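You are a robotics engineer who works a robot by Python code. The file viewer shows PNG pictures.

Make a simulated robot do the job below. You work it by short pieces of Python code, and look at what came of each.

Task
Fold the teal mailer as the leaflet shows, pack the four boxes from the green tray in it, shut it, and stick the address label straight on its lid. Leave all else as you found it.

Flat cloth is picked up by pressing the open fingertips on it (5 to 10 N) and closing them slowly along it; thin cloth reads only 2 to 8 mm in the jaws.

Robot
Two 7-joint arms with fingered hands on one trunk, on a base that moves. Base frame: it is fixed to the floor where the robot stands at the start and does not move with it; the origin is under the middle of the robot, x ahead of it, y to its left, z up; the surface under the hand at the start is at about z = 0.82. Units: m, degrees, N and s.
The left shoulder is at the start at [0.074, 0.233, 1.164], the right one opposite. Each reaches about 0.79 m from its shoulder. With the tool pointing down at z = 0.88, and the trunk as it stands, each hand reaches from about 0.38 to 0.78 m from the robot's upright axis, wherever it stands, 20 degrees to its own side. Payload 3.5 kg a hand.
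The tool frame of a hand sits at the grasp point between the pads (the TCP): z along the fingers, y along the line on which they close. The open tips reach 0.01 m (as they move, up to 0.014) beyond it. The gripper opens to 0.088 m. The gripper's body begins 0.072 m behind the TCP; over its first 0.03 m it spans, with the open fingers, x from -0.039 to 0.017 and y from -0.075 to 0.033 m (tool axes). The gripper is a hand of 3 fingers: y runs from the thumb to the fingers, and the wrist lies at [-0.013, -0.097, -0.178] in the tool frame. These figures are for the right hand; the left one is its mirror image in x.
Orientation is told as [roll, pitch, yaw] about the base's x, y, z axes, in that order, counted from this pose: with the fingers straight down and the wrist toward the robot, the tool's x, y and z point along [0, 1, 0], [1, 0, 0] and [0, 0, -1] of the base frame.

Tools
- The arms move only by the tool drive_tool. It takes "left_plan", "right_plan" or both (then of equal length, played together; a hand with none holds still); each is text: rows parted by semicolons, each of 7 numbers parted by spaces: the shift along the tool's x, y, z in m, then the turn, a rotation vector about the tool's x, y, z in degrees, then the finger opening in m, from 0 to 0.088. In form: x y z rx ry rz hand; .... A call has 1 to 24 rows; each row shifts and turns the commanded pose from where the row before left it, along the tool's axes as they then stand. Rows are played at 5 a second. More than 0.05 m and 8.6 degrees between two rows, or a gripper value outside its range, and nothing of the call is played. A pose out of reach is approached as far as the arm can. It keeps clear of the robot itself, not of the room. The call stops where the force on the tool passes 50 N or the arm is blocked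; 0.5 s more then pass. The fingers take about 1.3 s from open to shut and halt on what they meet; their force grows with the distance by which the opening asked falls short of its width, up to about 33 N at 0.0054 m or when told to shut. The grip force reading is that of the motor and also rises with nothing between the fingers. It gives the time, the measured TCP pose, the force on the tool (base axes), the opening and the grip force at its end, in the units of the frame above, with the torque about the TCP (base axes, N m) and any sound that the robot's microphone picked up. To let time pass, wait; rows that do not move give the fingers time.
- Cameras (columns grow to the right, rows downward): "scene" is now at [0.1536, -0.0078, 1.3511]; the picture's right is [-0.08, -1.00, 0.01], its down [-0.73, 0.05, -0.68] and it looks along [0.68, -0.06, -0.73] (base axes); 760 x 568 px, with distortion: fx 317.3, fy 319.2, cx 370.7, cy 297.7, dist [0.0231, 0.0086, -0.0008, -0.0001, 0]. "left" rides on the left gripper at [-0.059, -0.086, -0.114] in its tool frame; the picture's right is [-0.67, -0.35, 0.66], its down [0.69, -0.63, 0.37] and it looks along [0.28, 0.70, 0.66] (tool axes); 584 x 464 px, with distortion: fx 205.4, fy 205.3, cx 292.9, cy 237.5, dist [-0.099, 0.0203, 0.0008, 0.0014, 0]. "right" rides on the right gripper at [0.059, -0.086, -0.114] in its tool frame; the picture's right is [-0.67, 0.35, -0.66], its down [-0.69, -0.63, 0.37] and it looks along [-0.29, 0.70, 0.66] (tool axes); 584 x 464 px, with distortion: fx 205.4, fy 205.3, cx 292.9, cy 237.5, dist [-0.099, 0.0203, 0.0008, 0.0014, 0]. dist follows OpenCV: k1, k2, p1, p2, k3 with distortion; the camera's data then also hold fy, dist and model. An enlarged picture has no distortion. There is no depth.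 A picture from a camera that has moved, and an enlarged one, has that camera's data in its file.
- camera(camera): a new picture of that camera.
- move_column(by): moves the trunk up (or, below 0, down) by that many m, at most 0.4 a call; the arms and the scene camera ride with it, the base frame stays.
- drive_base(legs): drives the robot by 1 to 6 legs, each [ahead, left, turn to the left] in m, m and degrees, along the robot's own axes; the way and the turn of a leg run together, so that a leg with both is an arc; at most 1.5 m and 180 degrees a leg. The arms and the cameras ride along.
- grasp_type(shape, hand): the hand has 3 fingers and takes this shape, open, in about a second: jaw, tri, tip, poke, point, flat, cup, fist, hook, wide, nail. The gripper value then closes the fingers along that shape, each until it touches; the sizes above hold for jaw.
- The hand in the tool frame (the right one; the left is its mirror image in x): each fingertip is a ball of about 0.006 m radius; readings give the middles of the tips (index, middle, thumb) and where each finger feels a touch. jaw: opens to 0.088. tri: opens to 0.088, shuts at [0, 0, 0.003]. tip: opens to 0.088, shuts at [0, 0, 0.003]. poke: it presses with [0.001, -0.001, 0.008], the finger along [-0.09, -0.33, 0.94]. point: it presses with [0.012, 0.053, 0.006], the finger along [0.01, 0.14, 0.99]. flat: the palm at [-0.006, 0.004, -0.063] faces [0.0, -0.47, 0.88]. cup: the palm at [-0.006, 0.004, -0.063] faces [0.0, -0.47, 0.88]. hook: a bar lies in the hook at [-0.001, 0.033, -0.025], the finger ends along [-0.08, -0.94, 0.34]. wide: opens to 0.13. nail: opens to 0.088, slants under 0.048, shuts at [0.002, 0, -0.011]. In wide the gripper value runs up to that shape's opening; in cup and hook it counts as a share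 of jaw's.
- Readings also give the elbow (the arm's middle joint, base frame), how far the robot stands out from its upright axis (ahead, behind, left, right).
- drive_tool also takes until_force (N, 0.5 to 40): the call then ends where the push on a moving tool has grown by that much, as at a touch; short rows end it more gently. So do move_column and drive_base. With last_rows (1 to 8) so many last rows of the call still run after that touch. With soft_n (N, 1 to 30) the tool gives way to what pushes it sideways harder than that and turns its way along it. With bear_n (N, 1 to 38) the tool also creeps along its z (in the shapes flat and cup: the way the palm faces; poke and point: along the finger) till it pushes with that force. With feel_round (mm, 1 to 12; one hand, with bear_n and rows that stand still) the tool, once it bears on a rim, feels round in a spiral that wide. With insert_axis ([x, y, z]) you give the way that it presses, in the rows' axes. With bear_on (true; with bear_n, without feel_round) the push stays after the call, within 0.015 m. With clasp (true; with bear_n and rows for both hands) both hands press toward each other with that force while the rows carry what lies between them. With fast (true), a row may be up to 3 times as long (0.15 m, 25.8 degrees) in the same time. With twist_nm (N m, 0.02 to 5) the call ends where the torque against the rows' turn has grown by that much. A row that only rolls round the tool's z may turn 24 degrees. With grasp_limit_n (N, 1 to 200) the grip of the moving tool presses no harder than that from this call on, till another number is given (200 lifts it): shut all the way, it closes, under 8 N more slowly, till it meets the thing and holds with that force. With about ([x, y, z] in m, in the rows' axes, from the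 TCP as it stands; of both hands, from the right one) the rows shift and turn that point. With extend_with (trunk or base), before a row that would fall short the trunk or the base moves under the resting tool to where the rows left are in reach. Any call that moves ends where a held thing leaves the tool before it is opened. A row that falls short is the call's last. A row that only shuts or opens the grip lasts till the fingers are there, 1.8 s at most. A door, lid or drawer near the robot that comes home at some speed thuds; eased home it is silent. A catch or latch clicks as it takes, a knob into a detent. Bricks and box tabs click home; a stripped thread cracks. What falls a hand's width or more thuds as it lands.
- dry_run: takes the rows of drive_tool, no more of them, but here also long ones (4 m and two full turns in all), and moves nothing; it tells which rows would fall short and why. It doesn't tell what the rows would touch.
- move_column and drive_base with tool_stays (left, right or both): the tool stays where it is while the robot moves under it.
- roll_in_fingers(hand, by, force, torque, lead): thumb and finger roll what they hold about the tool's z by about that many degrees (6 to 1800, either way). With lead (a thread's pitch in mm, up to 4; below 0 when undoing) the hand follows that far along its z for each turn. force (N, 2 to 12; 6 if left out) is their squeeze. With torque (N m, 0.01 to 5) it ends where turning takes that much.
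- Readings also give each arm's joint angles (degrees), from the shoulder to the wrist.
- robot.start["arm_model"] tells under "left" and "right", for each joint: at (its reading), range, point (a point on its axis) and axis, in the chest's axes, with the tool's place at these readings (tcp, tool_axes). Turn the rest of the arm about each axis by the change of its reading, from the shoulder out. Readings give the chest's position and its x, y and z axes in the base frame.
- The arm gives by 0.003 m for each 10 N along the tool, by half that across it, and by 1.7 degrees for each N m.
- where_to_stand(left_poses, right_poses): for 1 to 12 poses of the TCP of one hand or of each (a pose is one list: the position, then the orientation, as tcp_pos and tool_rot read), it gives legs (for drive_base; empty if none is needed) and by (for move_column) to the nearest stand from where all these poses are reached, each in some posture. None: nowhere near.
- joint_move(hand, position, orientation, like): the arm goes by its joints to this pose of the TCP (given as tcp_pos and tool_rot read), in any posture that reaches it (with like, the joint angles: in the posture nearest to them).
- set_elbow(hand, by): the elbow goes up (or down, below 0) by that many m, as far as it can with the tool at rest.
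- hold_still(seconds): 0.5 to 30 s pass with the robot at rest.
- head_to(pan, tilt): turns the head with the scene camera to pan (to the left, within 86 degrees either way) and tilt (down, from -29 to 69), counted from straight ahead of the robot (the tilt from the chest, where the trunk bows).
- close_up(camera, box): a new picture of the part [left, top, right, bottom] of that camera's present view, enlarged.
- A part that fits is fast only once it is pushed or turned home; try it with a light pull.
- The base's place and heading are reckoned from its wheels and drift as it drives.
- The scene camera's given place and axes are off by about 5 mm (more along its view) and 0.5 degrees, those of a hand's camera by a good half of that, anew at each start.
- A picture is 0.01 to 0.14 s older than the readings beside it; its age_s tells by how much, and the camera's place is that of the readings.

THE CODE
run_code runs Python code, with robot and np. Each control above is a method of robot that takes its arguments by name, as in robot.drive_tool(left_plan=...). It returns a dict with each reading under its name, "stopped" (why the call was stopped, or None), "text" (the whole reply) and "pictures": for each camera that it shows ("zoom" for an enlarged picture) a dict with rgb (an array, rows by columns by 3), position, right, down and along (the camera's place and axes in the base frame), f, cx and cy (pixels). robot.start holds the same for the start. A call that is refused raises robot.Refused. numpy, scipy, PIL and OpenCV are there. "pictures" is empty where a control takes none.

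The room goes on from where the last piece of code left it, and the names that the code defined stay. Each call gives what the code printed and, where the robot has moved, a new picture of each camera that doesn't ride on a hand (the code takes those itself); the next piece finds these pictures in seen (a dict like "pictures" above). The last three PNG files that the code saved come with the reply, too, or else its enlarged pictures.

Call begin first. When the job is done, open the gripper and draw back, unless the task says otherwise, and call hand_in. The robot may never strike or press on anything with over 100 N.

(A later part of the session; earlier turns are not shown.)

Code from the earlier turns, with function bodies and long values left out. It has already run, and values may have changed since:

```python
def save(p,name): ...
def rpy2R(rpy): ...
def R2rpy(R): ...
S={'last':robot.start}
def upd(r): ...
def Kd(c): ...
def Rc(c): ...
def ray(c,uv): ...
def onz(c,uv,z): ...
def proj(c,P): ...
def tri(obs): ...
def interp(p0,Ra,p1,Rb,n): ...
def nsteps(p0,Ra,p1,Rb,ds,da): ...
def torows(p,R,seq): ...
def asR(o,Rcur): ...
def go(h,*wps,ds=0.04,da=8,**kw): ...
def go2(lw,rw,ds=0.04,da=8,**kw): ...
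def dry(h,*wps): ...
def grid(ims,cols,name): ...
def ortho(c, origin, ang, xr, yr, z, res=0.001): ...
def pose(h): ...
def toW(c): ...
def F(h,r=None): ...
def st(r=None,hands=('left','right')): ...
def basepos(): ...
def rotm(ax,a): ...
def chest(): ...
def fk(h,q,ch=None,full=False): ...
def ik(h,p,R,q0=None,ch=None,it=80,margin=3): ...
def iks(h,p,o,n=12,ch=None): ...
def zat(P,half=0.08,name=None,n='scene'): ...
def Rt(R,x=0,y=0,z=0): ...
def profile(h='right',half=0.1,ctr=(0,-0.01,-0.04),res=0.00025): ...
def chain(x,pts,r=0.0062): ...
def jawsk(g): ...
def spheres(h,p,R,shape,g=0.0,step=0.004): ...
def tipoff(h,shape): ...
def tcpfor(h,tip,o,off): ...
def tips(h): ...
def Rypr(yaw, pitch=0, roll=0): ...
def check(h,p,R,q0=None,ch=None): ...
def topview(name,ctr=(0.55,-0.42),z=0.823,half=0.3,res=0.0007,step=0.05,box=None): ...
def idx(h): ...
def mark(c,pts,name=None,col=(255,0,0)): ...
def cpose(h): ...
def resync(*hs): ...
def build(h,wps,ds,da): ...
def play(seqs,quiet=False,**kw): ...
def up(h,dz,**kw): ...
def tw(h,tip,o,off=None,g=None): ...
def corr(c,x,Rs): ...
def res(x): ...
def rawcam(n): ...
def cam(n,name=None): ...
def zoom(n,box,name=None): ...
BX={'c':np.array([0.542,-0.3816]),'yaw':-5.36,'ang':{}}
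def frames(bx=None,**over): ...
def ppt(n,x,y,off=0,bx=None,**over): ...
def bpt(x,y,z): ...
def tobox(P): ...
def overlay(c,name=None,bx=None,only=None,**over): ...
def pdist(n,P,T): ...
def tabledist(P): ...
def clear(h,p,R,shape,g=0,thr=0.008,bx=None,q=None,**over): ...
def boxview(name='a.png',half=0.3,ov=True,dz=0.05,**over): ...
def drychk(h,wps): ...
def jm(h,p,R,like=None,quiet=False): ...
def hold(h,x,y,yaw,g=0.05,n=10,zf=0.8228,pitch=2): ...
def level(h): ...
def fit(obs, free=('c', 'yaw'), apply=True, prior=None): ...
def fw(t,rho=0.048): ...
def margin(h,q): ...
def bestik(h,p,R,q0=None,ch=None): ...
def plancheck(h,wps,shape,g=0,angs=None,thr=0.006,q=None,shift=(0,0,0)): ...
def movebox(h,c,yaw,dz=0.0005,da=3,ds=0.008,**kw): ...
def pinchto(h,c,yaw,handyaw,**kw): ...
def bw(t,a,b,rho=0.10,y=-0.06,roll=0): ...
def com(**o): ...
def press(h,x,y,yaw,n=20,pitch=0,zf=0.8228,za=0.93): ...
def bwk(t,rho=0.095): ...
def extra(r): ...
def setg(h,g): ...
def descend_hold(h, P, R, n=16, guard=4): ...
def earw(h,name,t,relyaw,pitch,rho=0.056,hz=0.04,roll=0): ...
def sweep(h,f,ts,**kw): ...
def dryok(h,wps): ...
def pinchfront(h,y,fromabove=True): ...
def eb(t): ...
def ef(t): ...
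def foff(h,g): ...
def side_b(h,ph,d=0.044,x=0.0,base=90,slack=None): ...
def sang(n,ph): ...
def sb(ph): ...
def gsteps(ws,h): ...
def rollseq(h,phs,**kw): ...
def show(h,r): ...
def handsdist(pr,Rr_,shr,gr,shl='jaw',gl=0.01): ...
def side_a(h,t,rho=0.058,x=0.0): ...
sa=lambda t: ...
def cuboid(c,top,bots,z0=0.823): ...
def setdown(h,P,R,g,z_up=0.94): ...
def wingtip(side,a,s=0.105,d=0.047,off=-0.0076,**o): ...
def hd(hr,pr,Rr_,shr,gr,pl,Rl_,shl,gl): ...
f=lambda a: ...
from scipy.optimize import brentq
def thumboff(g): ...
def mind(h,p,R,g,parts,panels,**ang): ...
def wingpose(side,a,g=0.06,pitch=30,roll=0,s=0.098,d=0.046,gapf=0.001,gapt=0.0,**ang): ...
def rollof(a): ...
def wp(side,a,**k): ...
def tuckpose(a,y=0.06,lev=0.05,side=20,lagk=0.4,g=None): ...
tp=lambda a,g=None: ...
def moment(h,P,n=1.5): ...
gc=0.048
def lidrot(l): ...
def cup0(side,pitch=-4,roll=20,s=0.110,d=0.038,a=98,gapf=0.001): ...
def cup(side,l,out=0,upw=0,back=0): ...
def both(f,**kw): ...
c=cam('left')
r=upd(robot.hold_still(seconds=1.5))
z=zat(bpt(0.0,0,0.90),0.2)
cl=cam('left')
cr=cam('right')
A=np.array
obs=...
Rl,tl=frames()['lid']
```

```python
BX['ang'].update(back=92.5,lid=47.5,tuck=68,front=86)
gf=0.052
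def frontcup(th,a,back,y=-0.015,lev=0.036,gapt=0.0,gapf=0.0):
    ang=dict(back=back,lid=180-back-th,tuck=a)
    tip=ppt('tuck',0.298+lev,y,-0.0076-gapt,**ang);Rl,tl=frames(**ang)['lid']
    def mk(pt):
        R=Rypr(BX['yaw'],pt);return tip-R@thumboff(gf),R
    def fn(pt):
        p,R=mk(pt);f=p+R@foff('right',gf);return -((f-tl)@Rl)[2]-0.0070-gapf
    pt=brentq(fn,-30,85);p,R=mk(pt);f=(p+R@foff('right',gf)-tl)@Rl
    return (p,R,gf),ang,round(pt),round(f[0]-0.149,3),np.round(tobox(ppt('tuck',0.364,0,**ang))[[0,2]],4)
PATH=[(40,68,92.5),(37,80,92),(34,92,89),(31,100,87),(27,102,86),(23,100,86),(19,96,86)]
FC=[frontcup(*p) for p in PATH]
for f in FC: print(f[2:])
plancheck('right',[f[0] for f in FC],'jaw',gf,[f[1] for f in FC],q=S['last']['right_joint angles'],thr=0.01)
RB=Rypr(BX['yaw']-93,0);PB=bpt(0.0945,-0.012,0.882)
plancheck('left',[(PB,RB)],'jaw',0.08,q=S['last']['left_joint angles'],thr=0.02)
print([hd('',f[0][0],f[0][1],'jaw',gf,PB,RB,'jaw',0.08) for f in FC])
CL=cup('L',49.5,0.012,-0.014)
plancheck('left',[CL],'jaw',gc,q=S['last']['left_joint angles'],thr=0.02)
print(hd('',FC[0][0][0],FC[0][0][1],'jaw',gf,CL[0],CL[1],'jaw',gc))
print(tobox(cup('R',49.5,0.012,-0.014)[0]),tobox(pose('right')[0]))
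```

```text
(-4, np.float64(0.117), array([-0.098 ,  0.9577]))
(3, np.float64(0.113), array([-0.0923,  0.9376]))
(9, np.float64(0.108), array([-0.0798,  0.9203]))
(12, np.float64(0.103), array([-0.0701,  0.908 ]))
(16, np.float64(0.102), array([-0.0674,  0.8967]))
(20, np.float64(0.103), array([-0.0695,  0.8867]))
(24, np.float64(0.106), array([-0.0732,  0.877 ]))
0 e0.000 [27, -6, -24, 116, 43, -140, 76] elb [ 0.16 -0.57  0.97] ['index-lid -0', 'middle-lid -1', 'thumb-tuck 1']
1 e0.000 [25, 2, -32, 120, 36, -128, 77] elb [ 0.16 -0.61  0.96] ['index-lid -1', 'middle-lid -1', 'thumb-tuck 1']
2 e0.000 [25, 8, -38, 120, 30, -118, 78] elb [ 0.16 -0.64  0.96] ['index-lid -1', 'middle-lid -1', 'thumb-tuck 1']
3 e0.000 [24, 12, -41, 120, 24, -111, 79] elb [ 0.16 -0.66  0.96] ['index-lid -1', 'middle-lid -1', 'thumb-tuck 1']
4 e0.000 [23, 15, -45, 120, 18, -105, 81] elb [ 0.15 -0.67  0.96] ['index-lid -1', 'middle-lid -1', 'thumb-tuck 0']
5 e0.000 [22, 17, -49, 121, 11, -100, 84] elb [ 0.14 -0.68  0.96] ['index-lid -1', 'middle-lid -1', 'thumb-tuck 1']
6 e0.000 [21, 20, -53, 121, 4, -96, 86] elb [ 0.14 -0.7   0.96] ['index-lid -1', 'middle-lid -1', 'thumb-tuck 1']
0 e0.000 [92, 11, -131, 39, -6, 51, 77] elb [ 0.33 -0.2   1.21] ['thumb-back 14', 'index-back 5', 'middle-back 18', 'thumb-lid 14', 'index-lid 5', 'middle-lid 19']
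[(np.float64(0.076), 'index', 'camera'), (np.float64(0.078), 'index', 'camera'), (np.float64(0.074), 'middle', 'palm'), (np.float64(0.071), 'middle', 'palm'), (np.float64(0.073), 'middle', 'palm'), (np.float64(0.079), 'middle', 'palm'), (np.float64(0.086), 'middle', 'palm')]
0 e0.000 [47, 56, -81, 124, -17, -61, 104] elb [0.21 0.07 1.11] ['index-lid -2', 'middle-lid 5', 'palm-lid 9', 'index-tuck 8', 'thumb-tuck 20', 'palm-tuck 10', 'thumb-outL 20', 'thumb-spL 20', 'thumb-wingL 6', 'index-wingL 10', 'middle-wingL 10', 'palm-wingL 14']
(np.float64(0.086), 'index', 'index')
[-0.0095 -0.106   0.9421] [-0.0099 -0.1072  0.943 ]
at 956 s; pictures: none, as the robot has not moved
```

```python
def frontcup(th,a,back,y=-0.015,lev=0.036,gapt=0.0,gapf=0.0,side=18):
    ang=dict(back=back,lid=180-back-th,tuck=a)
    tip=ppt('tuck',0.298+lev,y,-0.0072-gapt,**ang);Rl,tl=frames(**ang)['lid']
    def mk(pt):
        R=Rt(Rypr(BX['yaw'],pt),0,side,0);return tip-R@thumboff(gf),R
    def fn(pt):
        p,R=mk(pt);f=p+np.array([[0.005,0.006+gf/2*0.98,0.0025],[-0.009,0.006+gf/2,0.003]])@R.T;return (-((f-tl)@Rl)[:,2]).min()-0.0066-gapf
    pt=brentq(fn,-30,85);p,R=mk(pt);f=(p+R@foff('right',gf)-tl)@Rl
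    return (p,R,gf),ang,round(pt),round(f[0]-0.149,3),np.round(tobox(ppt('tuck',0.364,0,**ang))[[0,2]],4)
FC=[frontcup(*p) for p in PATH]
print(FC[0][0][1][:,2])
plancheck('right',[f[0] for f in FC],'jaw',gf,[f[1] for f in FC],q=S['last']['right_joint angles'],thr=0.008)
r=go('left',cup('L',49.5,0.03,-0.012,0.015),cup('L',49.5,0.012,-0.012,0.010),ds=0.02,quiet=True);assert r['ok']
r=go('left',cup('L',49.5,0.012,-0.014,0.0),ds=0.004,until_force=4,quiet=True);print(r['ok'],r.get('left_touch'),r.get('right_touch'))
r=go('right',cup('R',49.5,0.03,-0.012,0.015),cup('R',49.5,0.06,0.0,0.05),ds=0.015,quiet=True);print(r['ok'],r.get('left_touch'),r.get('right_touch'),F('left'))
F0=FC[0][0];Fup=(F0[0]+np.array([0,0,0.04]),F0[1],gf)
print(dryok('right',[(Fup[0]+[0,-0.10,0.02],Fup[1]),Fup,F0]+[f[0] for f in FC[1:]]))
z=boxview('a.png',0.2,True,0.08)
```

```text
[-0.0572  0.3049 -0.9506]
0 e0.000 [26, 10, -26, 122, 55, -119, 85] elb [ 0.17 -0.65  0.97] ['index-lid 2', 'middle-lid -1', 'thumb-tuck 0']
1 e0.000 [22, 14, -30, 124, 43, -106, 79] elb [ 0.15 -0.67  0.96] ['index-lid 2', 'middle-lid -1', 'thumb-tuck 0']
2 e0.000 [20, 17, -33, 124, 34, -95, 76] elb [ 0.14 -0.69  0.96] ['index-lid 2', 'middle-lid -1', 'thumb-tuck 0']
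3 e0.000 [18, 18, -35, 124, 28, -87, 75] elb [ 0.13 -0.7   0.96] ['index-lid 2', 'middle-lid -1', 'thumb-tuck 0']
4 e0.000 [16, 20, -38, 123, 20, -80, 74] elb [ 0.12 -0.71  0.96] ['index-lid 2', 'middle-lid -1', 'thumb-tuck 0']
5 e0.000 [14, 21, -40, 123, 12, -73, 74] elb [ 0.1  -0.71  0.95] ['index-lid 2', 'middle-lid -1', 'thumb-tuck 0']
6 e0.000 [11, 22, -42, 123, 4, -66, 74] elb [ 0.09 -0.72  0.95] ['index-lid 2', 'middle-lid -1', 'thumb-tuck 0']
True [[-0.0067, 0.0262, 0.0049], None, None] [[0.0078, 0.0262, 0.0032], None, None]
True [[-0.0079, 0.0261, 0.0037], None, None] None [0.5805 0.5595 1.5   ]
True
at 960 s; pictures: scene, a.png
```

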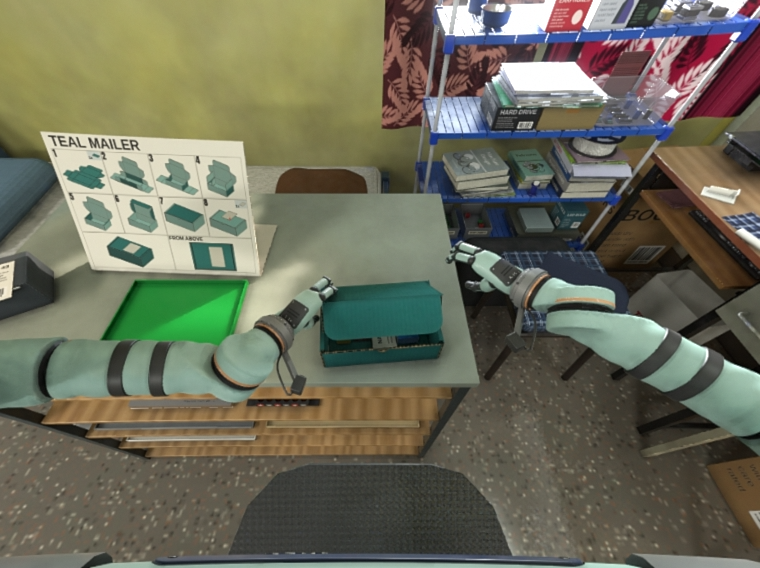

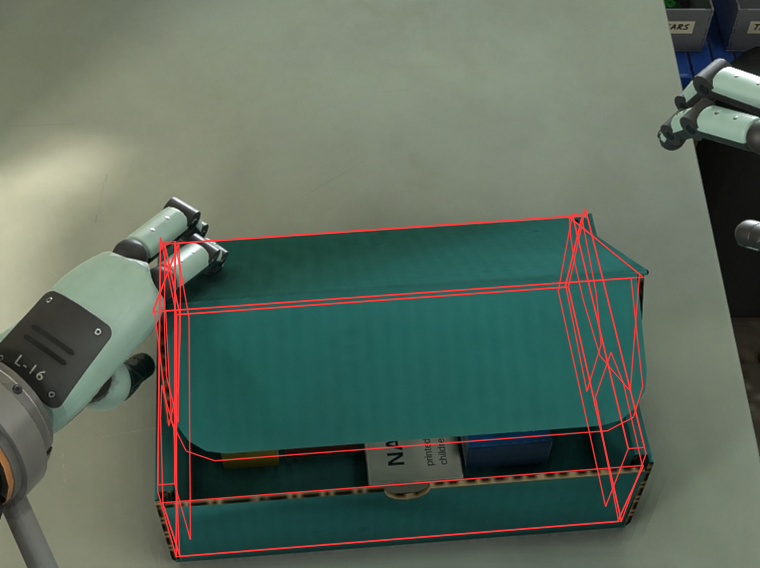

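```python
r=go('right',(Fup[0]+[0,-0.10,0.02],Fup[1],gf),Fup,quiet=True);assert r['ok']
r=go('right',F0,ds=0.008,until_force=5,quiet=True);print(r['ok'],r.get('left_touch'),r.get('right_touch'),F('right'))
r=go('right',frontcup(38,70,92.5)[0],ds=0.004,until_force=5,quiet=True);print(r['ok'],r.get('left_touch'),r.get('right_touch'),F('right'))
r=go('left',cup('L',49.5,0.03,-0.012,0.015),cup('L',49.5,0.07,0.0,0.05),ds=0.015,quiet=True);print(r['ok'],r.get('left_touch'),r.get('right_touch'),F('right'))
PB=bpt(0.103,-0.012,0.882)
wl=[(bpt(0.07,0.17,1.0),Rypr(-60,10),0.08),(bpt(0.11,0.10,0.97),RB),(PB+[0,0,0.07],RB),(PB,RB)]
print(dryok('left',wl))
plancheck('left',wl,'jaw',0.08,q=S['last']['left_joint angles'],thr=0.02)
z=boxview('a.png',0.2,True,0.08,lid=49.5,tuck=70)
```

```text
True None [None, [-0.0132, 0.032, 0.01], [-0.0014, -0.0311, 0.0067]] [-0.2885 -0.8982  1.7   ]
True None [None, [-0.0125, 0.0317, 0.0097], [-0.0014, -0.0266, 0.0066]] [0.3375 0.7043 0.9   ]
True None [None, [-0.0121, 0.0301, 0.0092], [-0.0013, -0.03, 0.0071]] [ 0.3165 -0.4357  1.5   ]
True
0 e0.000 [106, 60, -129, 97, 12, 16, 78] elb [0.27 0.02 1.35] []
1 e0.000 [103, 32, -134, 60, -5, 54, 69] elb [ 0.33 -0.11  1.3 ] []
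2 e0.000 [101, 15, -134, 46, -3, 53, 78] elb [ 0.33 -0.19  1.26] []
3 e0.000 [89, 8, -135, 30, -4, 56, 75] elb [ 0.33 -0.21  1.19] ['index-back 13', 'index-lid 14']
at 967 s; pictures: scene, a.png
```

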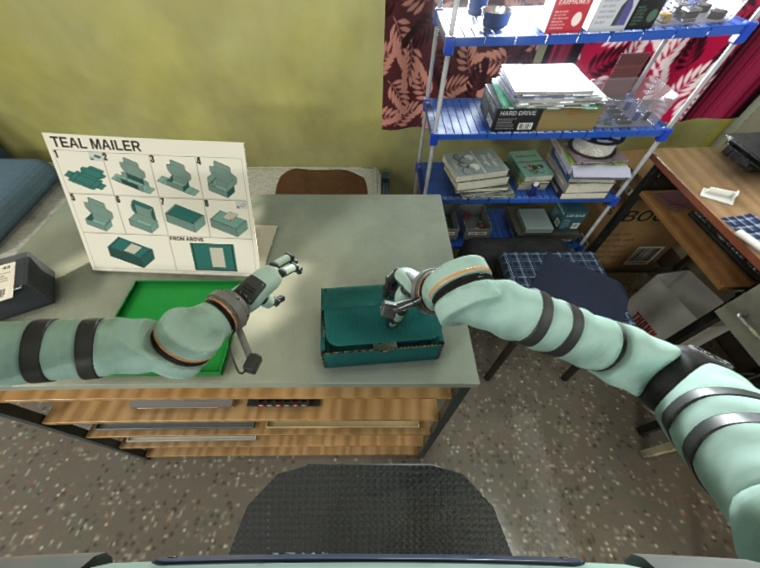

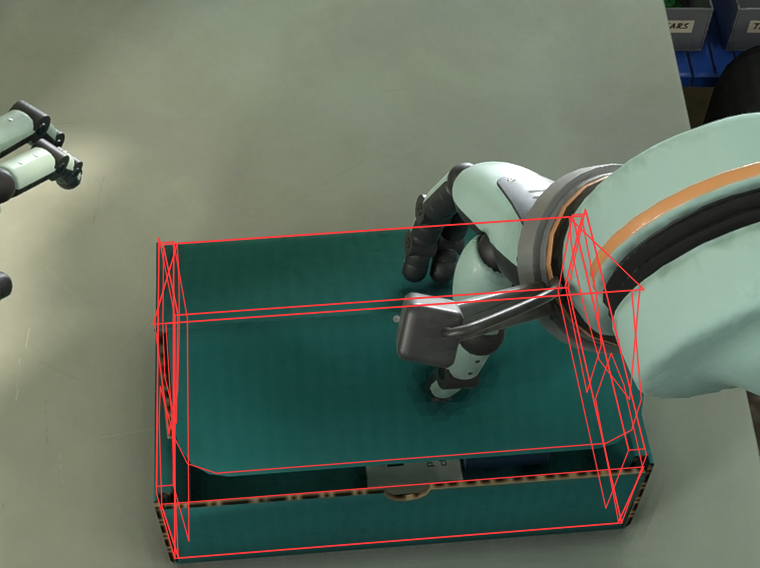

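```python
r=go('left',*wl[:3],quiet=True);assert r['ok']
r=go('left',wl[3],ds=0.015,until_force=3,quiet=True);print(r['ok'],r.get('left_touch'),tobox(tips('left')))
PB2=bpt(0.0915,-0.012,0.882)
r=go('left',(PB2,RB),ds=0.004,until_force=2.5,quiet=True);print(r['ok'],r.get('left_touch'),tobox(tips('left')))
z=boxview('a.png',0.2,True,0.08,lid=49.5,tuck=70)
cl=cam('left');overlay(cl,'b.png',only=['lid','tuck','front','back'],lid=49.5,tuck=70)
cr=cam('right');overlay(cr,'c.png',only=['lid','tuck','front','back'],lid=49.5,tuck=70)
```

```text
['right_touch: [-, -, [-0.0013, -0.0299, 0.0073]]', 'stopped in row 13 (right hand): the held thing left the tool; the commanded pose is now the measured one']
Traceback (most recent call last):
  File "code161", line 1, in <module>
    r=go('left',*wl[:3],quiet=True);assert r['ok']
                                           ~^^^^^^
AssertionError
at 970 s; pictures: scene
```

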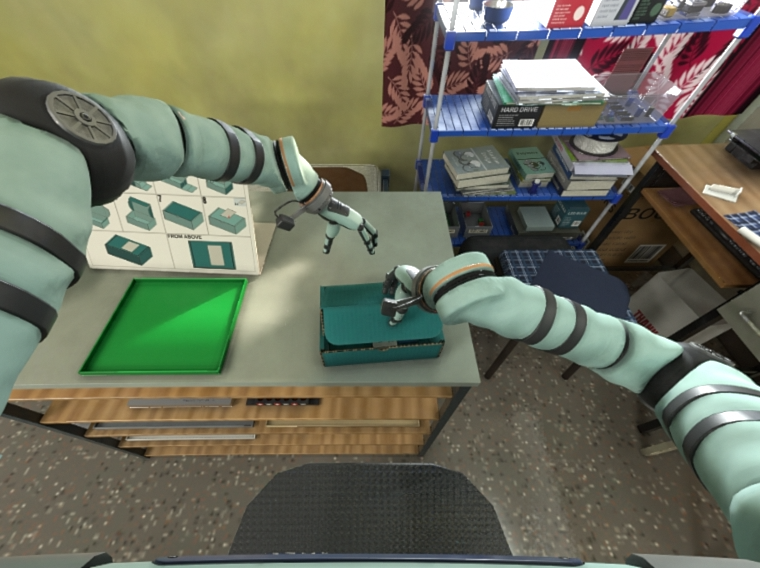

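```python
resync('left');resync('right');st()
r=go('left',wl[2],quiet=True);print(r['ok'])
r=go('left',wl[3],ds=0.015,until_force=3,quiet=True);print(r['ok'],r.get('left_touch'),tobox(tips('left')))
PB2=bpt(0.0915,-0.012,0.882)
r=go('left',(PB2,RB),ds=0.004,until_force=2.5,quiet=True);print(r['ok'],r.get('left_touch'),tobox(tips('left')))
z=boxview('a.png',0.2,True,0.08,lid=49.5,tuck=70)
cl=cam('left');overlay(cl,'b.png',only=['lid','tuck','front','back'],lid=49.5,tuck=70)
cr=cam('right');overlay(cr,'c.png',only=['lid','tuck','front','back'],lid=49.5,tuck=70)
```

```text
left p [ 0.552  -0.3366  0.9621] rot [ -0.2   0.  -87.9] F [-0.   0.4 -0.2] gap 0.0802 gf 0.1 q [103, 28, -129, 59, -10, 51, 77]
right p [ 0.4083 -0.4169  0.9743] rot [17.8 -0.7  5.7] F [-0.7 -1.2  0.9] gap 0.0525 gf 0.0 q [44, 37, -50, 125, 58, -100, 107]
True
True None [[ 0.0967 -0.0576  0.8787]
 [ 0.1102 -0.0581  0.8784]
 [ 0.1064  0.0349  0.881 ]]
True None [[ 0.0835 -0.0578  0.8789]
 [ 0.097  -0.0583  0.8787]
 [ 0.0931  0.0347  0.8812]]
at 976 s; pictures: scene, a.png, b.png, c.png
```

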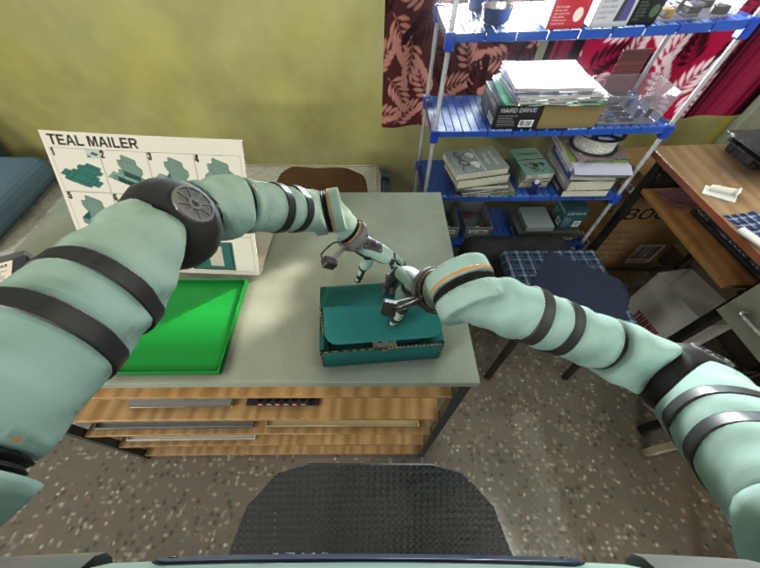

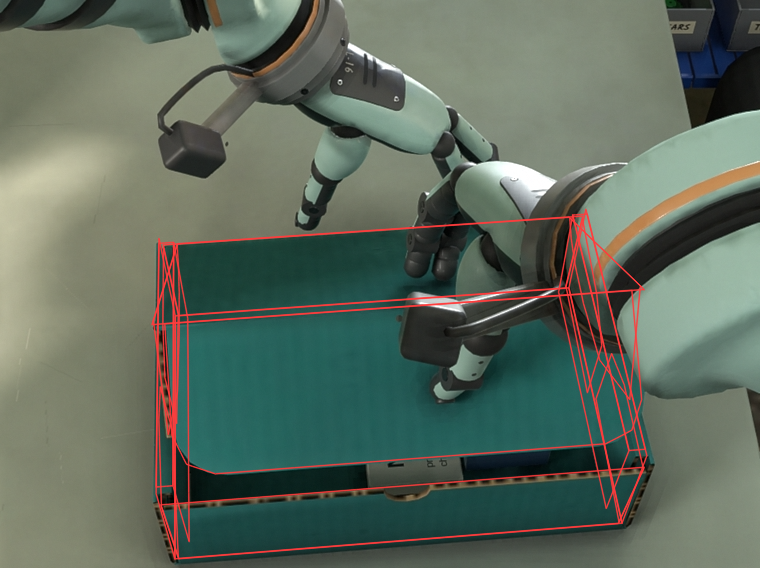

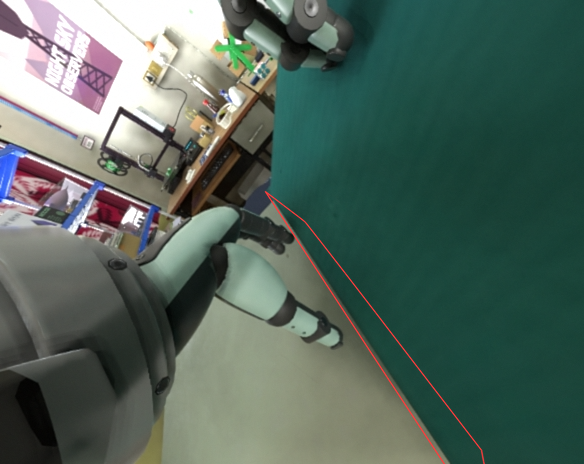

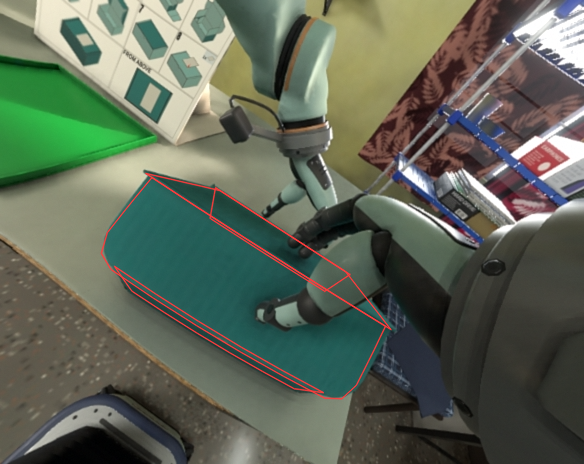

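```python
RB=Rypr(BX['yaw']-87,0);PB2=bpt(0.0925,-0.012,0.884)
r=go('left',(PB2,RB),ds=0.004,da=3,quiet=True);print(r['ok'],r.get('left_touch'),tobox(tips('left')))
def runpath(path,**k):
    for p in path:
        w=frontcup(*p,**k)[0]
        for tr in range(3):
            r=go('right',w,ds=0.004,da=2,until_force=10,quiet=True)
            if r['ok'] or 'held thing' not in (r['stopped'] or ''): break
            resync('left');resync('right')
        print(p,r['ok'],'R',np.round(F('right'),1),[t is not None for t in r.get('right_touch') or []],'L',np.round(F('left'),1),[t is not None for t in r.get('left_touch') or []])
        if not r['ok']: return False
    return True
runpath([(37,80,91),(35,92,88),(32,101,87)])
o=dict(back=87,lid=180-87-32,tuck=101)
z=boxview('a.png',0.2,False,0.08)
overlay(z,'b.png',only=['lid','tuck','front','back'],**o)
cr=cam('right');overlay(cr,'c.png',only=['lid','tuck','front','back'],**o)
```

```text
True None [[ 0.0898 -0.0568  0.8806]
 [ 0.1033 -0.0559  0.8802]
 [ 0.09    0.0362  0.8821]]
(37, 80, 91) True R [-1.3 -1.   1.1] [False, False, True] L [-0.3  0.4 -0.3] []
(35, 92, 88) True R [-0.6 -0.2  1.6] [False, False, True] L [ 0.1  0.1 -0.6] []
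(32, 101, 87) True R [-2.9 -0.4  2.6] [False, False, True] L [-0.1 -0.4  0.6] [True, False, False]
at 980 s; pictures: scene, a.png, b.png, c.png
```

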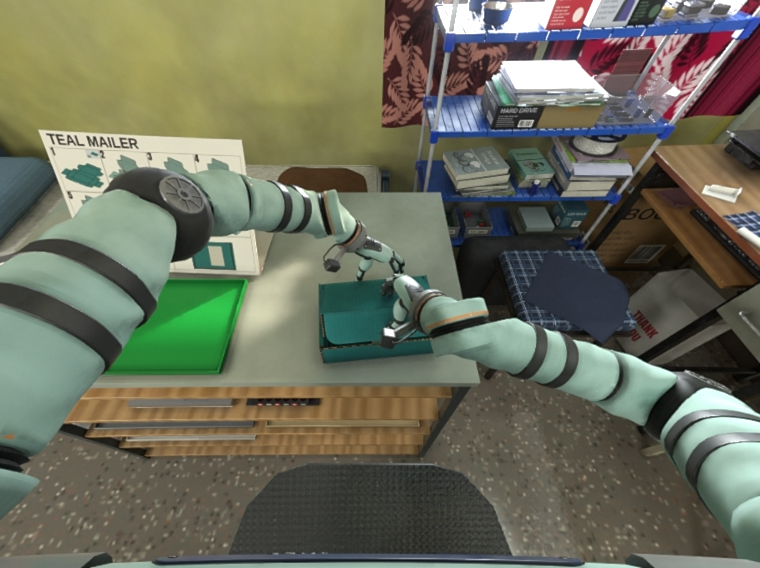

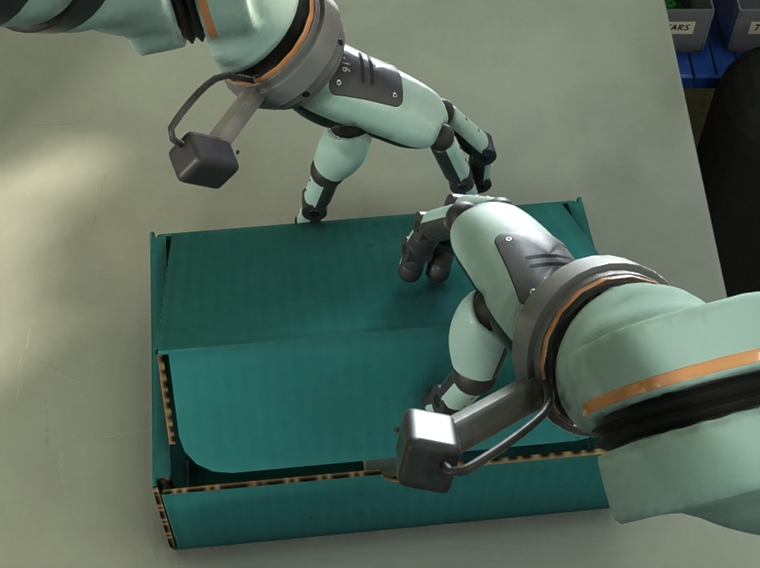

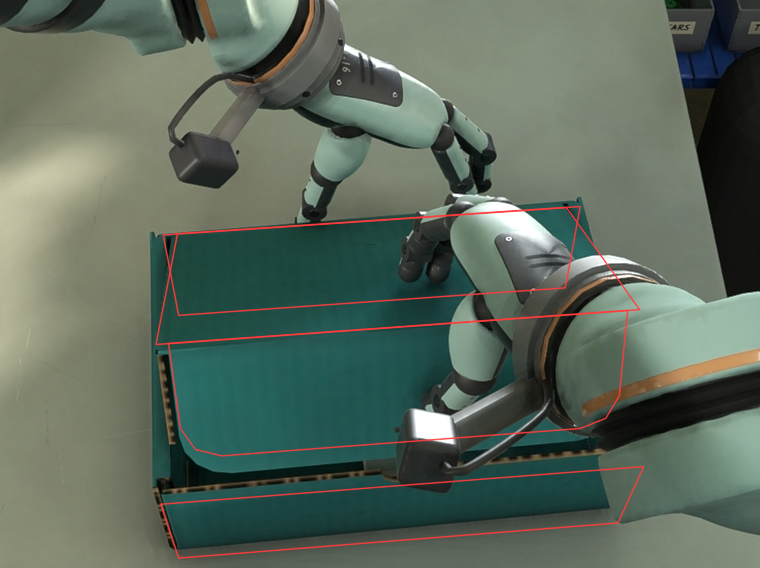

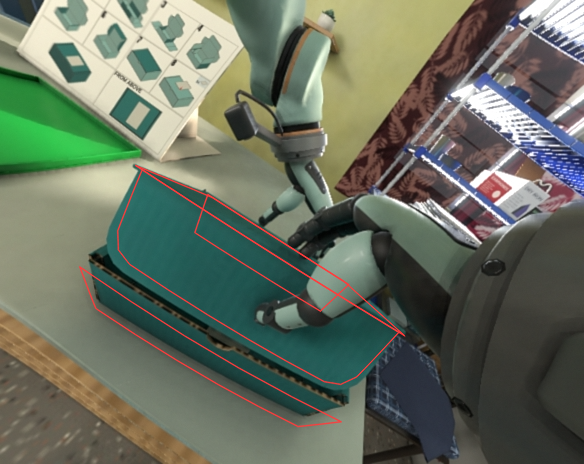

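```python
BX['ang'].update(back=92,lid=58,tuck=90)
zr=zat(bpt(-0.078,0.06,0.9),0.06,n='right');save(zr,'c.png')
obs=[(z,'floor',-0.079,0.118,A([173,548]),-0.0014),
(z,'lid',0.149,0.108,A([167,235]),-0.0014),(z,'lid',0.298,0.108,A([155,351]),-0.0014),(z,'lid',0.149,-0.108,A([566,203]),-0.0014),
(z,'tuck',0.364,0.085,A([215,472]),-0.0014),
(z,'front',-0.149,0.1158,A([162,491])),
(cr,'lid',0.298,0.108,A([134,167]),-0.0014),(cr,'tuck',0.364,0.085,A([116,270]),-0.0014),(cr,'tuck',0.364,-0.085,A([340,392]),-0.0014),(cr,'front',-0.149,0.1158,A([91,255])),(cr,'front',-0.149,-0.1158,A([347,404]))]
fit(obs,('c','yaw','back','lid','tuck','front'))
print(tobox(ppt('lid',0.149,0)),tobox(ppt('lid',0.298,0)),tobox(ppt('tuck',0.364,0)),tobox(ppt('front',-0.149,0)))
Rk,tk=frames()['tuck'];print((tips('right')[2]-tk)@Rk-[0.298,0,0])
Rl,tl=frames()['lid'];print((tips('right')[:2]-tl)@Rl-[0.149,0,0])
overlay(z,'a.png',only=['lid','tuck','front','back']);overlay(cr,'b.png',only=['lid','tuck','front','back'])
```

```text
fit [ 0.4605 -0.3956] 6.9 {'front': np.float64(87.1), 'back': np.float64(95.8), 'lid': np.float64(51.1), 'earBR': np.float64(90.5), 'earFR': 89, 'earBL': 89, 'earFL': 88, 'outL': 90, 'spL': 90.0, 'inL': 90.0, 'outR': 90, 'spR': 90.0, 'inR': 90.0, 'wingL': 89, 'wingR': 89, 'tuck': np.float64(91.4)} res [ 2.5  0.5  3.3  1.1  0.8 -3.8 -2.5 -0.1  4.6  0.4  1.  -1.7  0.6 -4.1 -2.   0.1 -8.1  0.7  1.4  6.1 -3.7 -1.4]
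[0.0702 0.     0.8926] [-0.0546  0.      0.9739] [-0.0893  0.      0.9177] [-0.0812  0.      0.8929]
[ 0.0399 -0.0133 -0.0058]
[[ 0.108  -0.01   -0.0081]
 [ 0.1049 -0.0226 -0.0041]]
at 980 s; pictures: c.png, a.png, b.png
```

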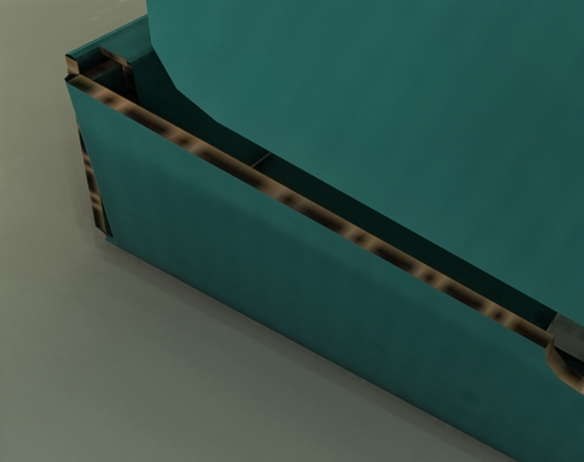

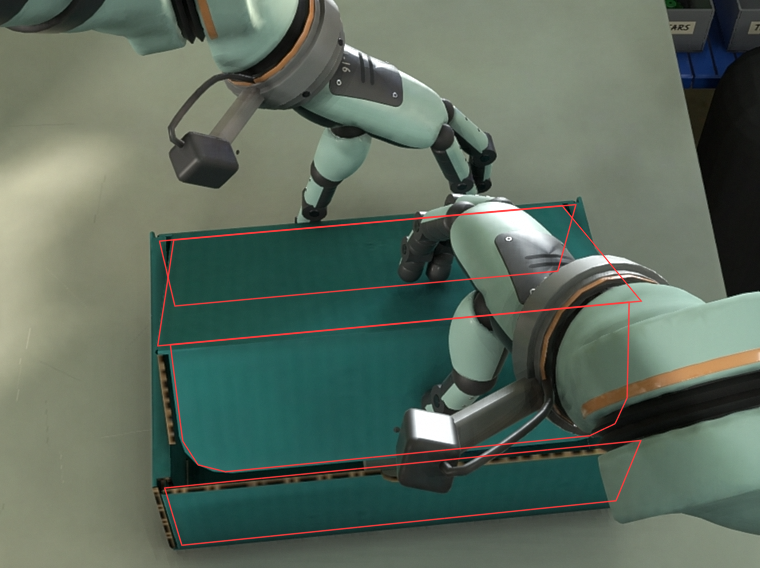

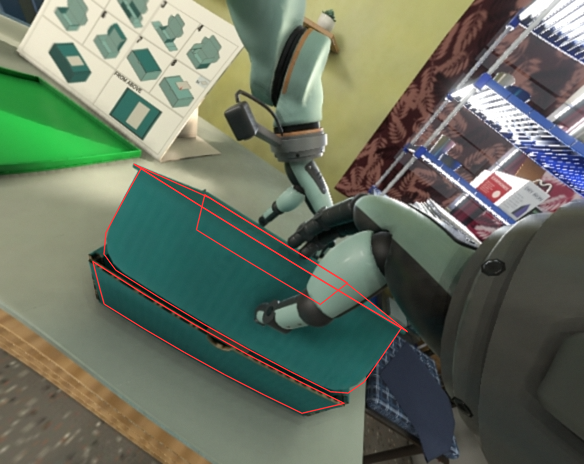

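```python
BX['yaw']=5.5;BX['ang'].update(back=92,lid=56,tuck=90,front=86.5)
obs=[(z,'floor',-0.079,0.118,A([173,548]),-0.0014),
(z,'lid',0.149,0.108,A([167,235]),-0.0014),(z,'lid',0.298,0.108,A([155,351]),-0.0014),(z,'lid',0.149,-0.108,A([568,203]),-0.0014),
(z,'tuck',0.364,0.085,A([215,472]),-0.0014),(z,'tuck',0.364,-0.068,A([560,443]),-0.0014),
(z,'front',-0.149,0.1158,A([162,491])),(z,'front',-0.149,-0.094,A([598,452]))]
fit(obs,('c','yaw','back','lid','tuck'))
print(tobox(ppt('lid',0.149,0)),tobox(ppt('lid',0.298,0)),tobox(ppt('tuck',0.364,0)),tobox(ppt('front',-0.149,0)))
Rk,tk=frames()['tuck'];print((tips('right')[2]-tk)@Rk-[0.298,0,0])
Rl,tl=frames()['lid'];print((tips('right')[:2]-tl)@Rl-[0.149,0,0]);print(tobox(tips('left')))
overlay(z,'a.png',only=['lid','tuck','front','back'])
```

```text
fit [ 0.4586 -0.3954] 6.4 {'front': 86.5, 'back': np.float64(94.8), 'lid': np.float64(52.9), 'earBR': np.float64(90.5), 'earFR': 89, 'earBL': 89, 'earFL': 88, 'outL': 90, 'spL': 90.0, 'inL': 90.0, 'outR': 90, 'spR': 90.0, 'inR': 90.0, 'wingL': 89, 'wingR': 89, 'tuck': np.float64(91.9)} res [ 1.3  1.3  3.6  0.5  0.1 -2.4 -3.   1.   3.5  1.2 -4.2  0.9 -0.2 -0.3 -1.2 -0.6]
[ 0.0716 -0.      0.8928] [-0.0544  0.      0.9724] [-0.0878 -0.      0.9155] [-0.0819 -0.      0.8929]
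[ 0.0376 -0.0145 -0.006 ]
[[ 0.1073 -0.0106 -0.0098]
 [ 0.1042 -0.0231 -0.0058]]
[[ 0.0811 -0.0594  0.881 ]
 [ 0.0946 -0.0587  0.8806]
 [ 0.0828  0.0336  0.8825]]
at 980 s; pictures: a.png
```

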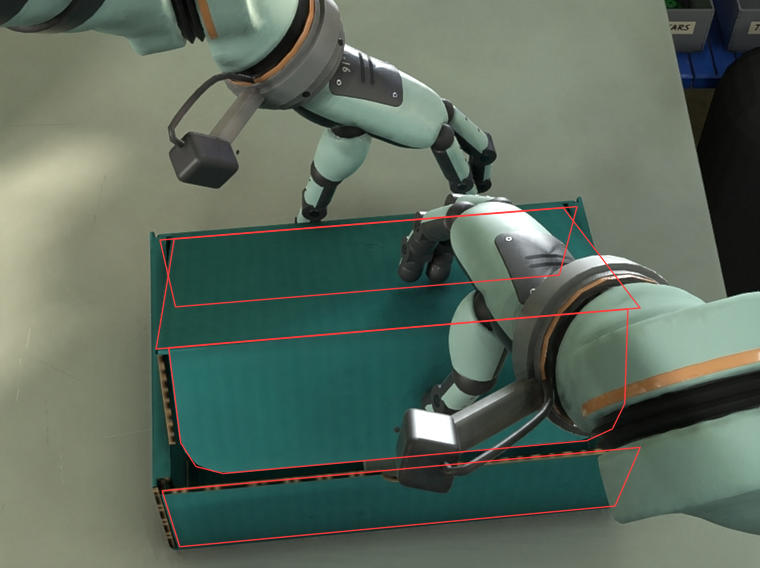

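```python
runpath([(32,100,94),(31.5,108,93.5),(29,108,93.5)])
o=dict(back=93.5,lid=180-93.5-29,tuck=108)
print(tobox(ppt('tuck',0.364,0,**o)))
z=boxview('a.png',0.2,False,0.08)
overlay(z,'b.png',only=['lid','tuck','front','back'],**o)
zr=zat(bpt(-0.078,0.06,0.9),0.06,n='right');save(zr,'c.png')
```

```text
(32, 100, 94) True R [-2.6 -0.3  1.4] [False, False, True] L [ 1.2 -0.4 -0.1] [True, False, False]
(31.5, 108, 93.5) True R [-3.5 -0.3  2.7] [False, False, True] L [ 1.5 -0.   0. ] [True, False, False]
(29, 108, 93.5) True R [-1.9 -0.3  2.9] [False, False, True] L [ 1.1  0.5 -0.8] [True, False, False]
[-0.0698  0.      0.9003]
at 982 s; pictures: scene, a.png, b.png, c.png
```

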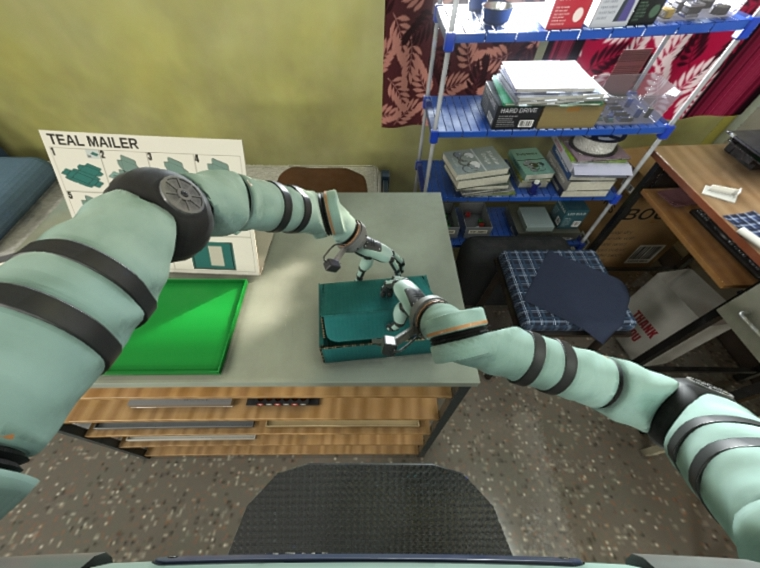

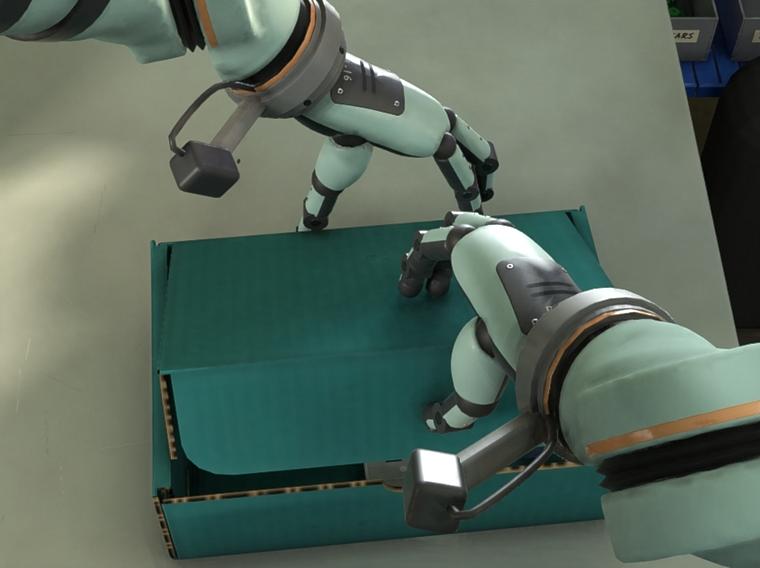

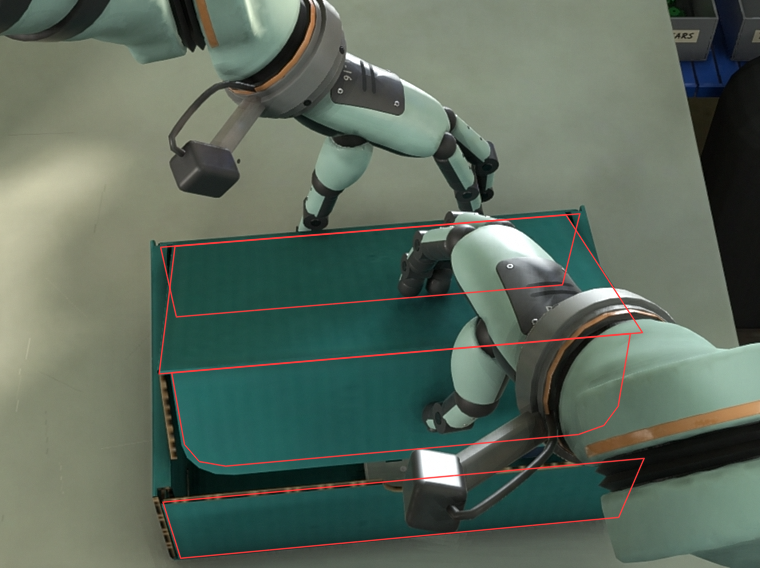

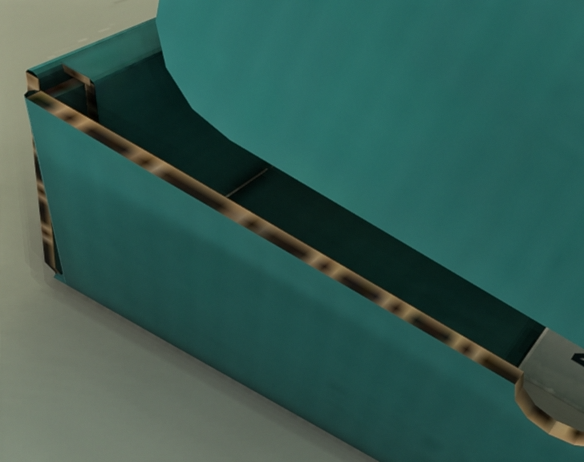

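```python
runpath([(26,108,93.5),(23,106,93.5),(20.5,103,93.5)])
o=dict(back=93.5,lid=180-93.5-20.5,tuck=103)
print(tobox(ppt('tuck',0.364,0,**o)))
z=boxview('a.png',0.2,False,0.08)
zr=zat(bpt(-0.078,0.06,0.9),0.06,n='right');save(zr,'c.png')
zr=zat(bpt(-0.078,-0.07,0.9),0.06,n='right');save(zr,'b.png')
```

```text
(26, 108, 93.5) True R [-1.7 -0.5  3. ] [False, True, True] L [1.5 0.5 0.8] [True, False, False]
(23, 106, 93.5) True R [-2.9  0.7  2.4] [False, False, True] L [ 2.2 -0.4 -1. ] [True, False, False]
(20.5, 103, 93.5) True R [-2.7  0.6  2.6] [False, True, True] L [ 1.3  0.5 -1.3] [True, False, False]
[-0.075  -0.      0.8796]
at 985 s; pictures: scene, a.png, c.png, b.png
```

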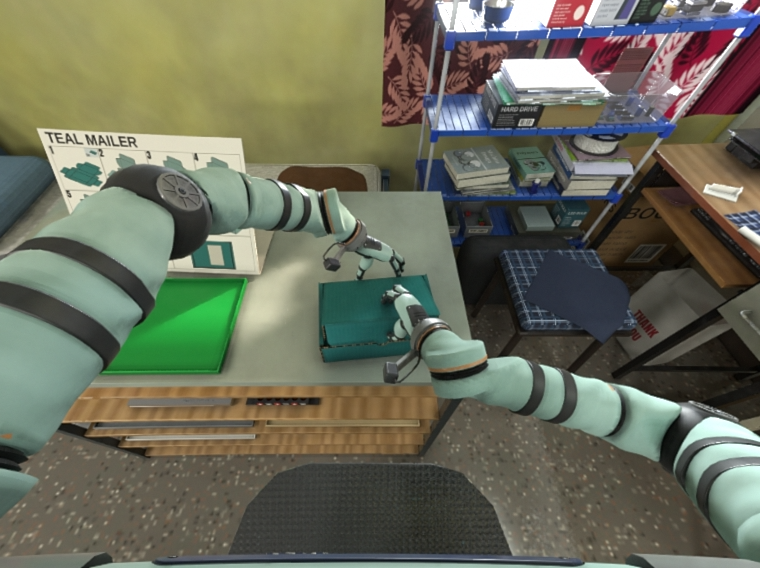

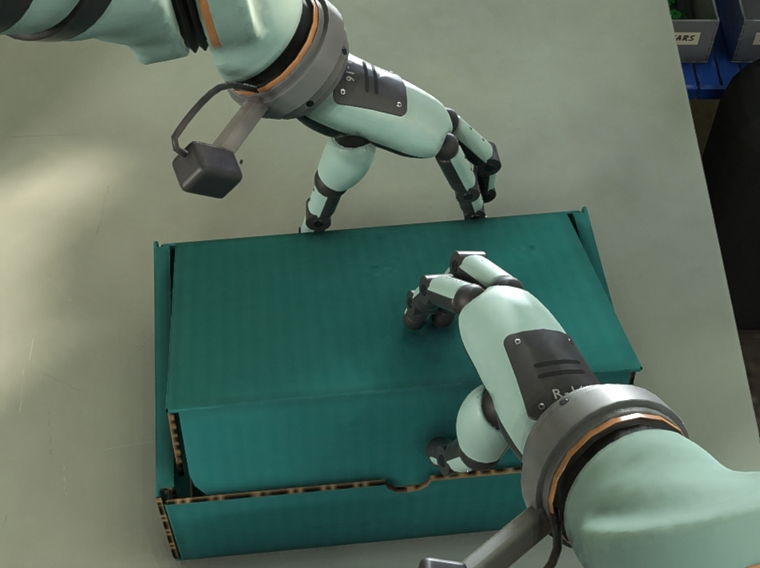

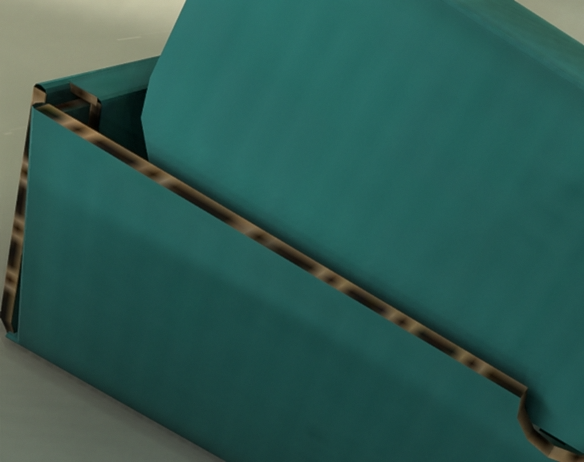

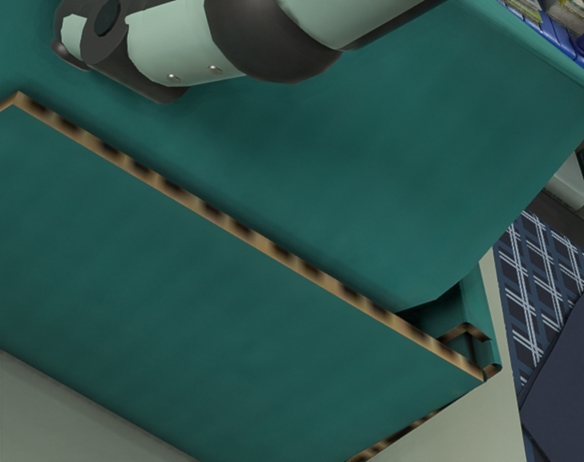

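```python
def goheld(h,*w,**k):
    for tr in range(4):
        r=go(h,*w,**k)
        if r['ok'] or 'held thing' not in (r['stopped'] or ''): break
        resync('left');resync('right')
    return r
mid=np.array([-0.009,0.006+gf/2,0.003])
p,R=cpose('right');Pm=p+R@mid
for pt in [14,5,-4,-12]:
    R2=Rt(Rypr(BX['yaw'],pt),0,18,0)
    r=goheld('right',(Pm-R2@mid,R2),ds=0.006,da=3,until_force=8,quiet=True)
print(r['ok'],F('right'),r.get('right_touch'))
BX['ang'].update(back=93.5,lid=66,tuck=98)
Rl,tl=frames()['lid'];qm=Rl.T@(Pm-tl);print(qm-[0.149,0,0])
def lidpress(th,back=92):
    Rl,tl=frames(back=back,lid=180-back-th)['lid'];return (tl+Rl@qm-R2@mid,R2)
z=boxview('a.png',0.2,False,0.08)
for th in [15,10,6]:
    r=goheld('right',lidpress(th),ds=0.004,until_force=10,quiet=True);print(th,r['ok'],np.round(F('right'),1),np.round(F('left'),1))
    if not r['ok']: break
z=boxview('b.png',0.2,False,0.08)
```

```text
True [ 0.2675 -0.2418  0.3   ] None
[ 0.1003 -0.0234 -0.0066]
15 True [0.4 0.1 3.6] [ 0.8  0.3 -0.2]
10 True [-0.2 -0.6  2. ] [0.2 0.5 0.2]
6 True [-0.3 -0.1  2.7] [-0.3  0.   0.2]
at 992 s; pictures: scene, a.png, b.png
```

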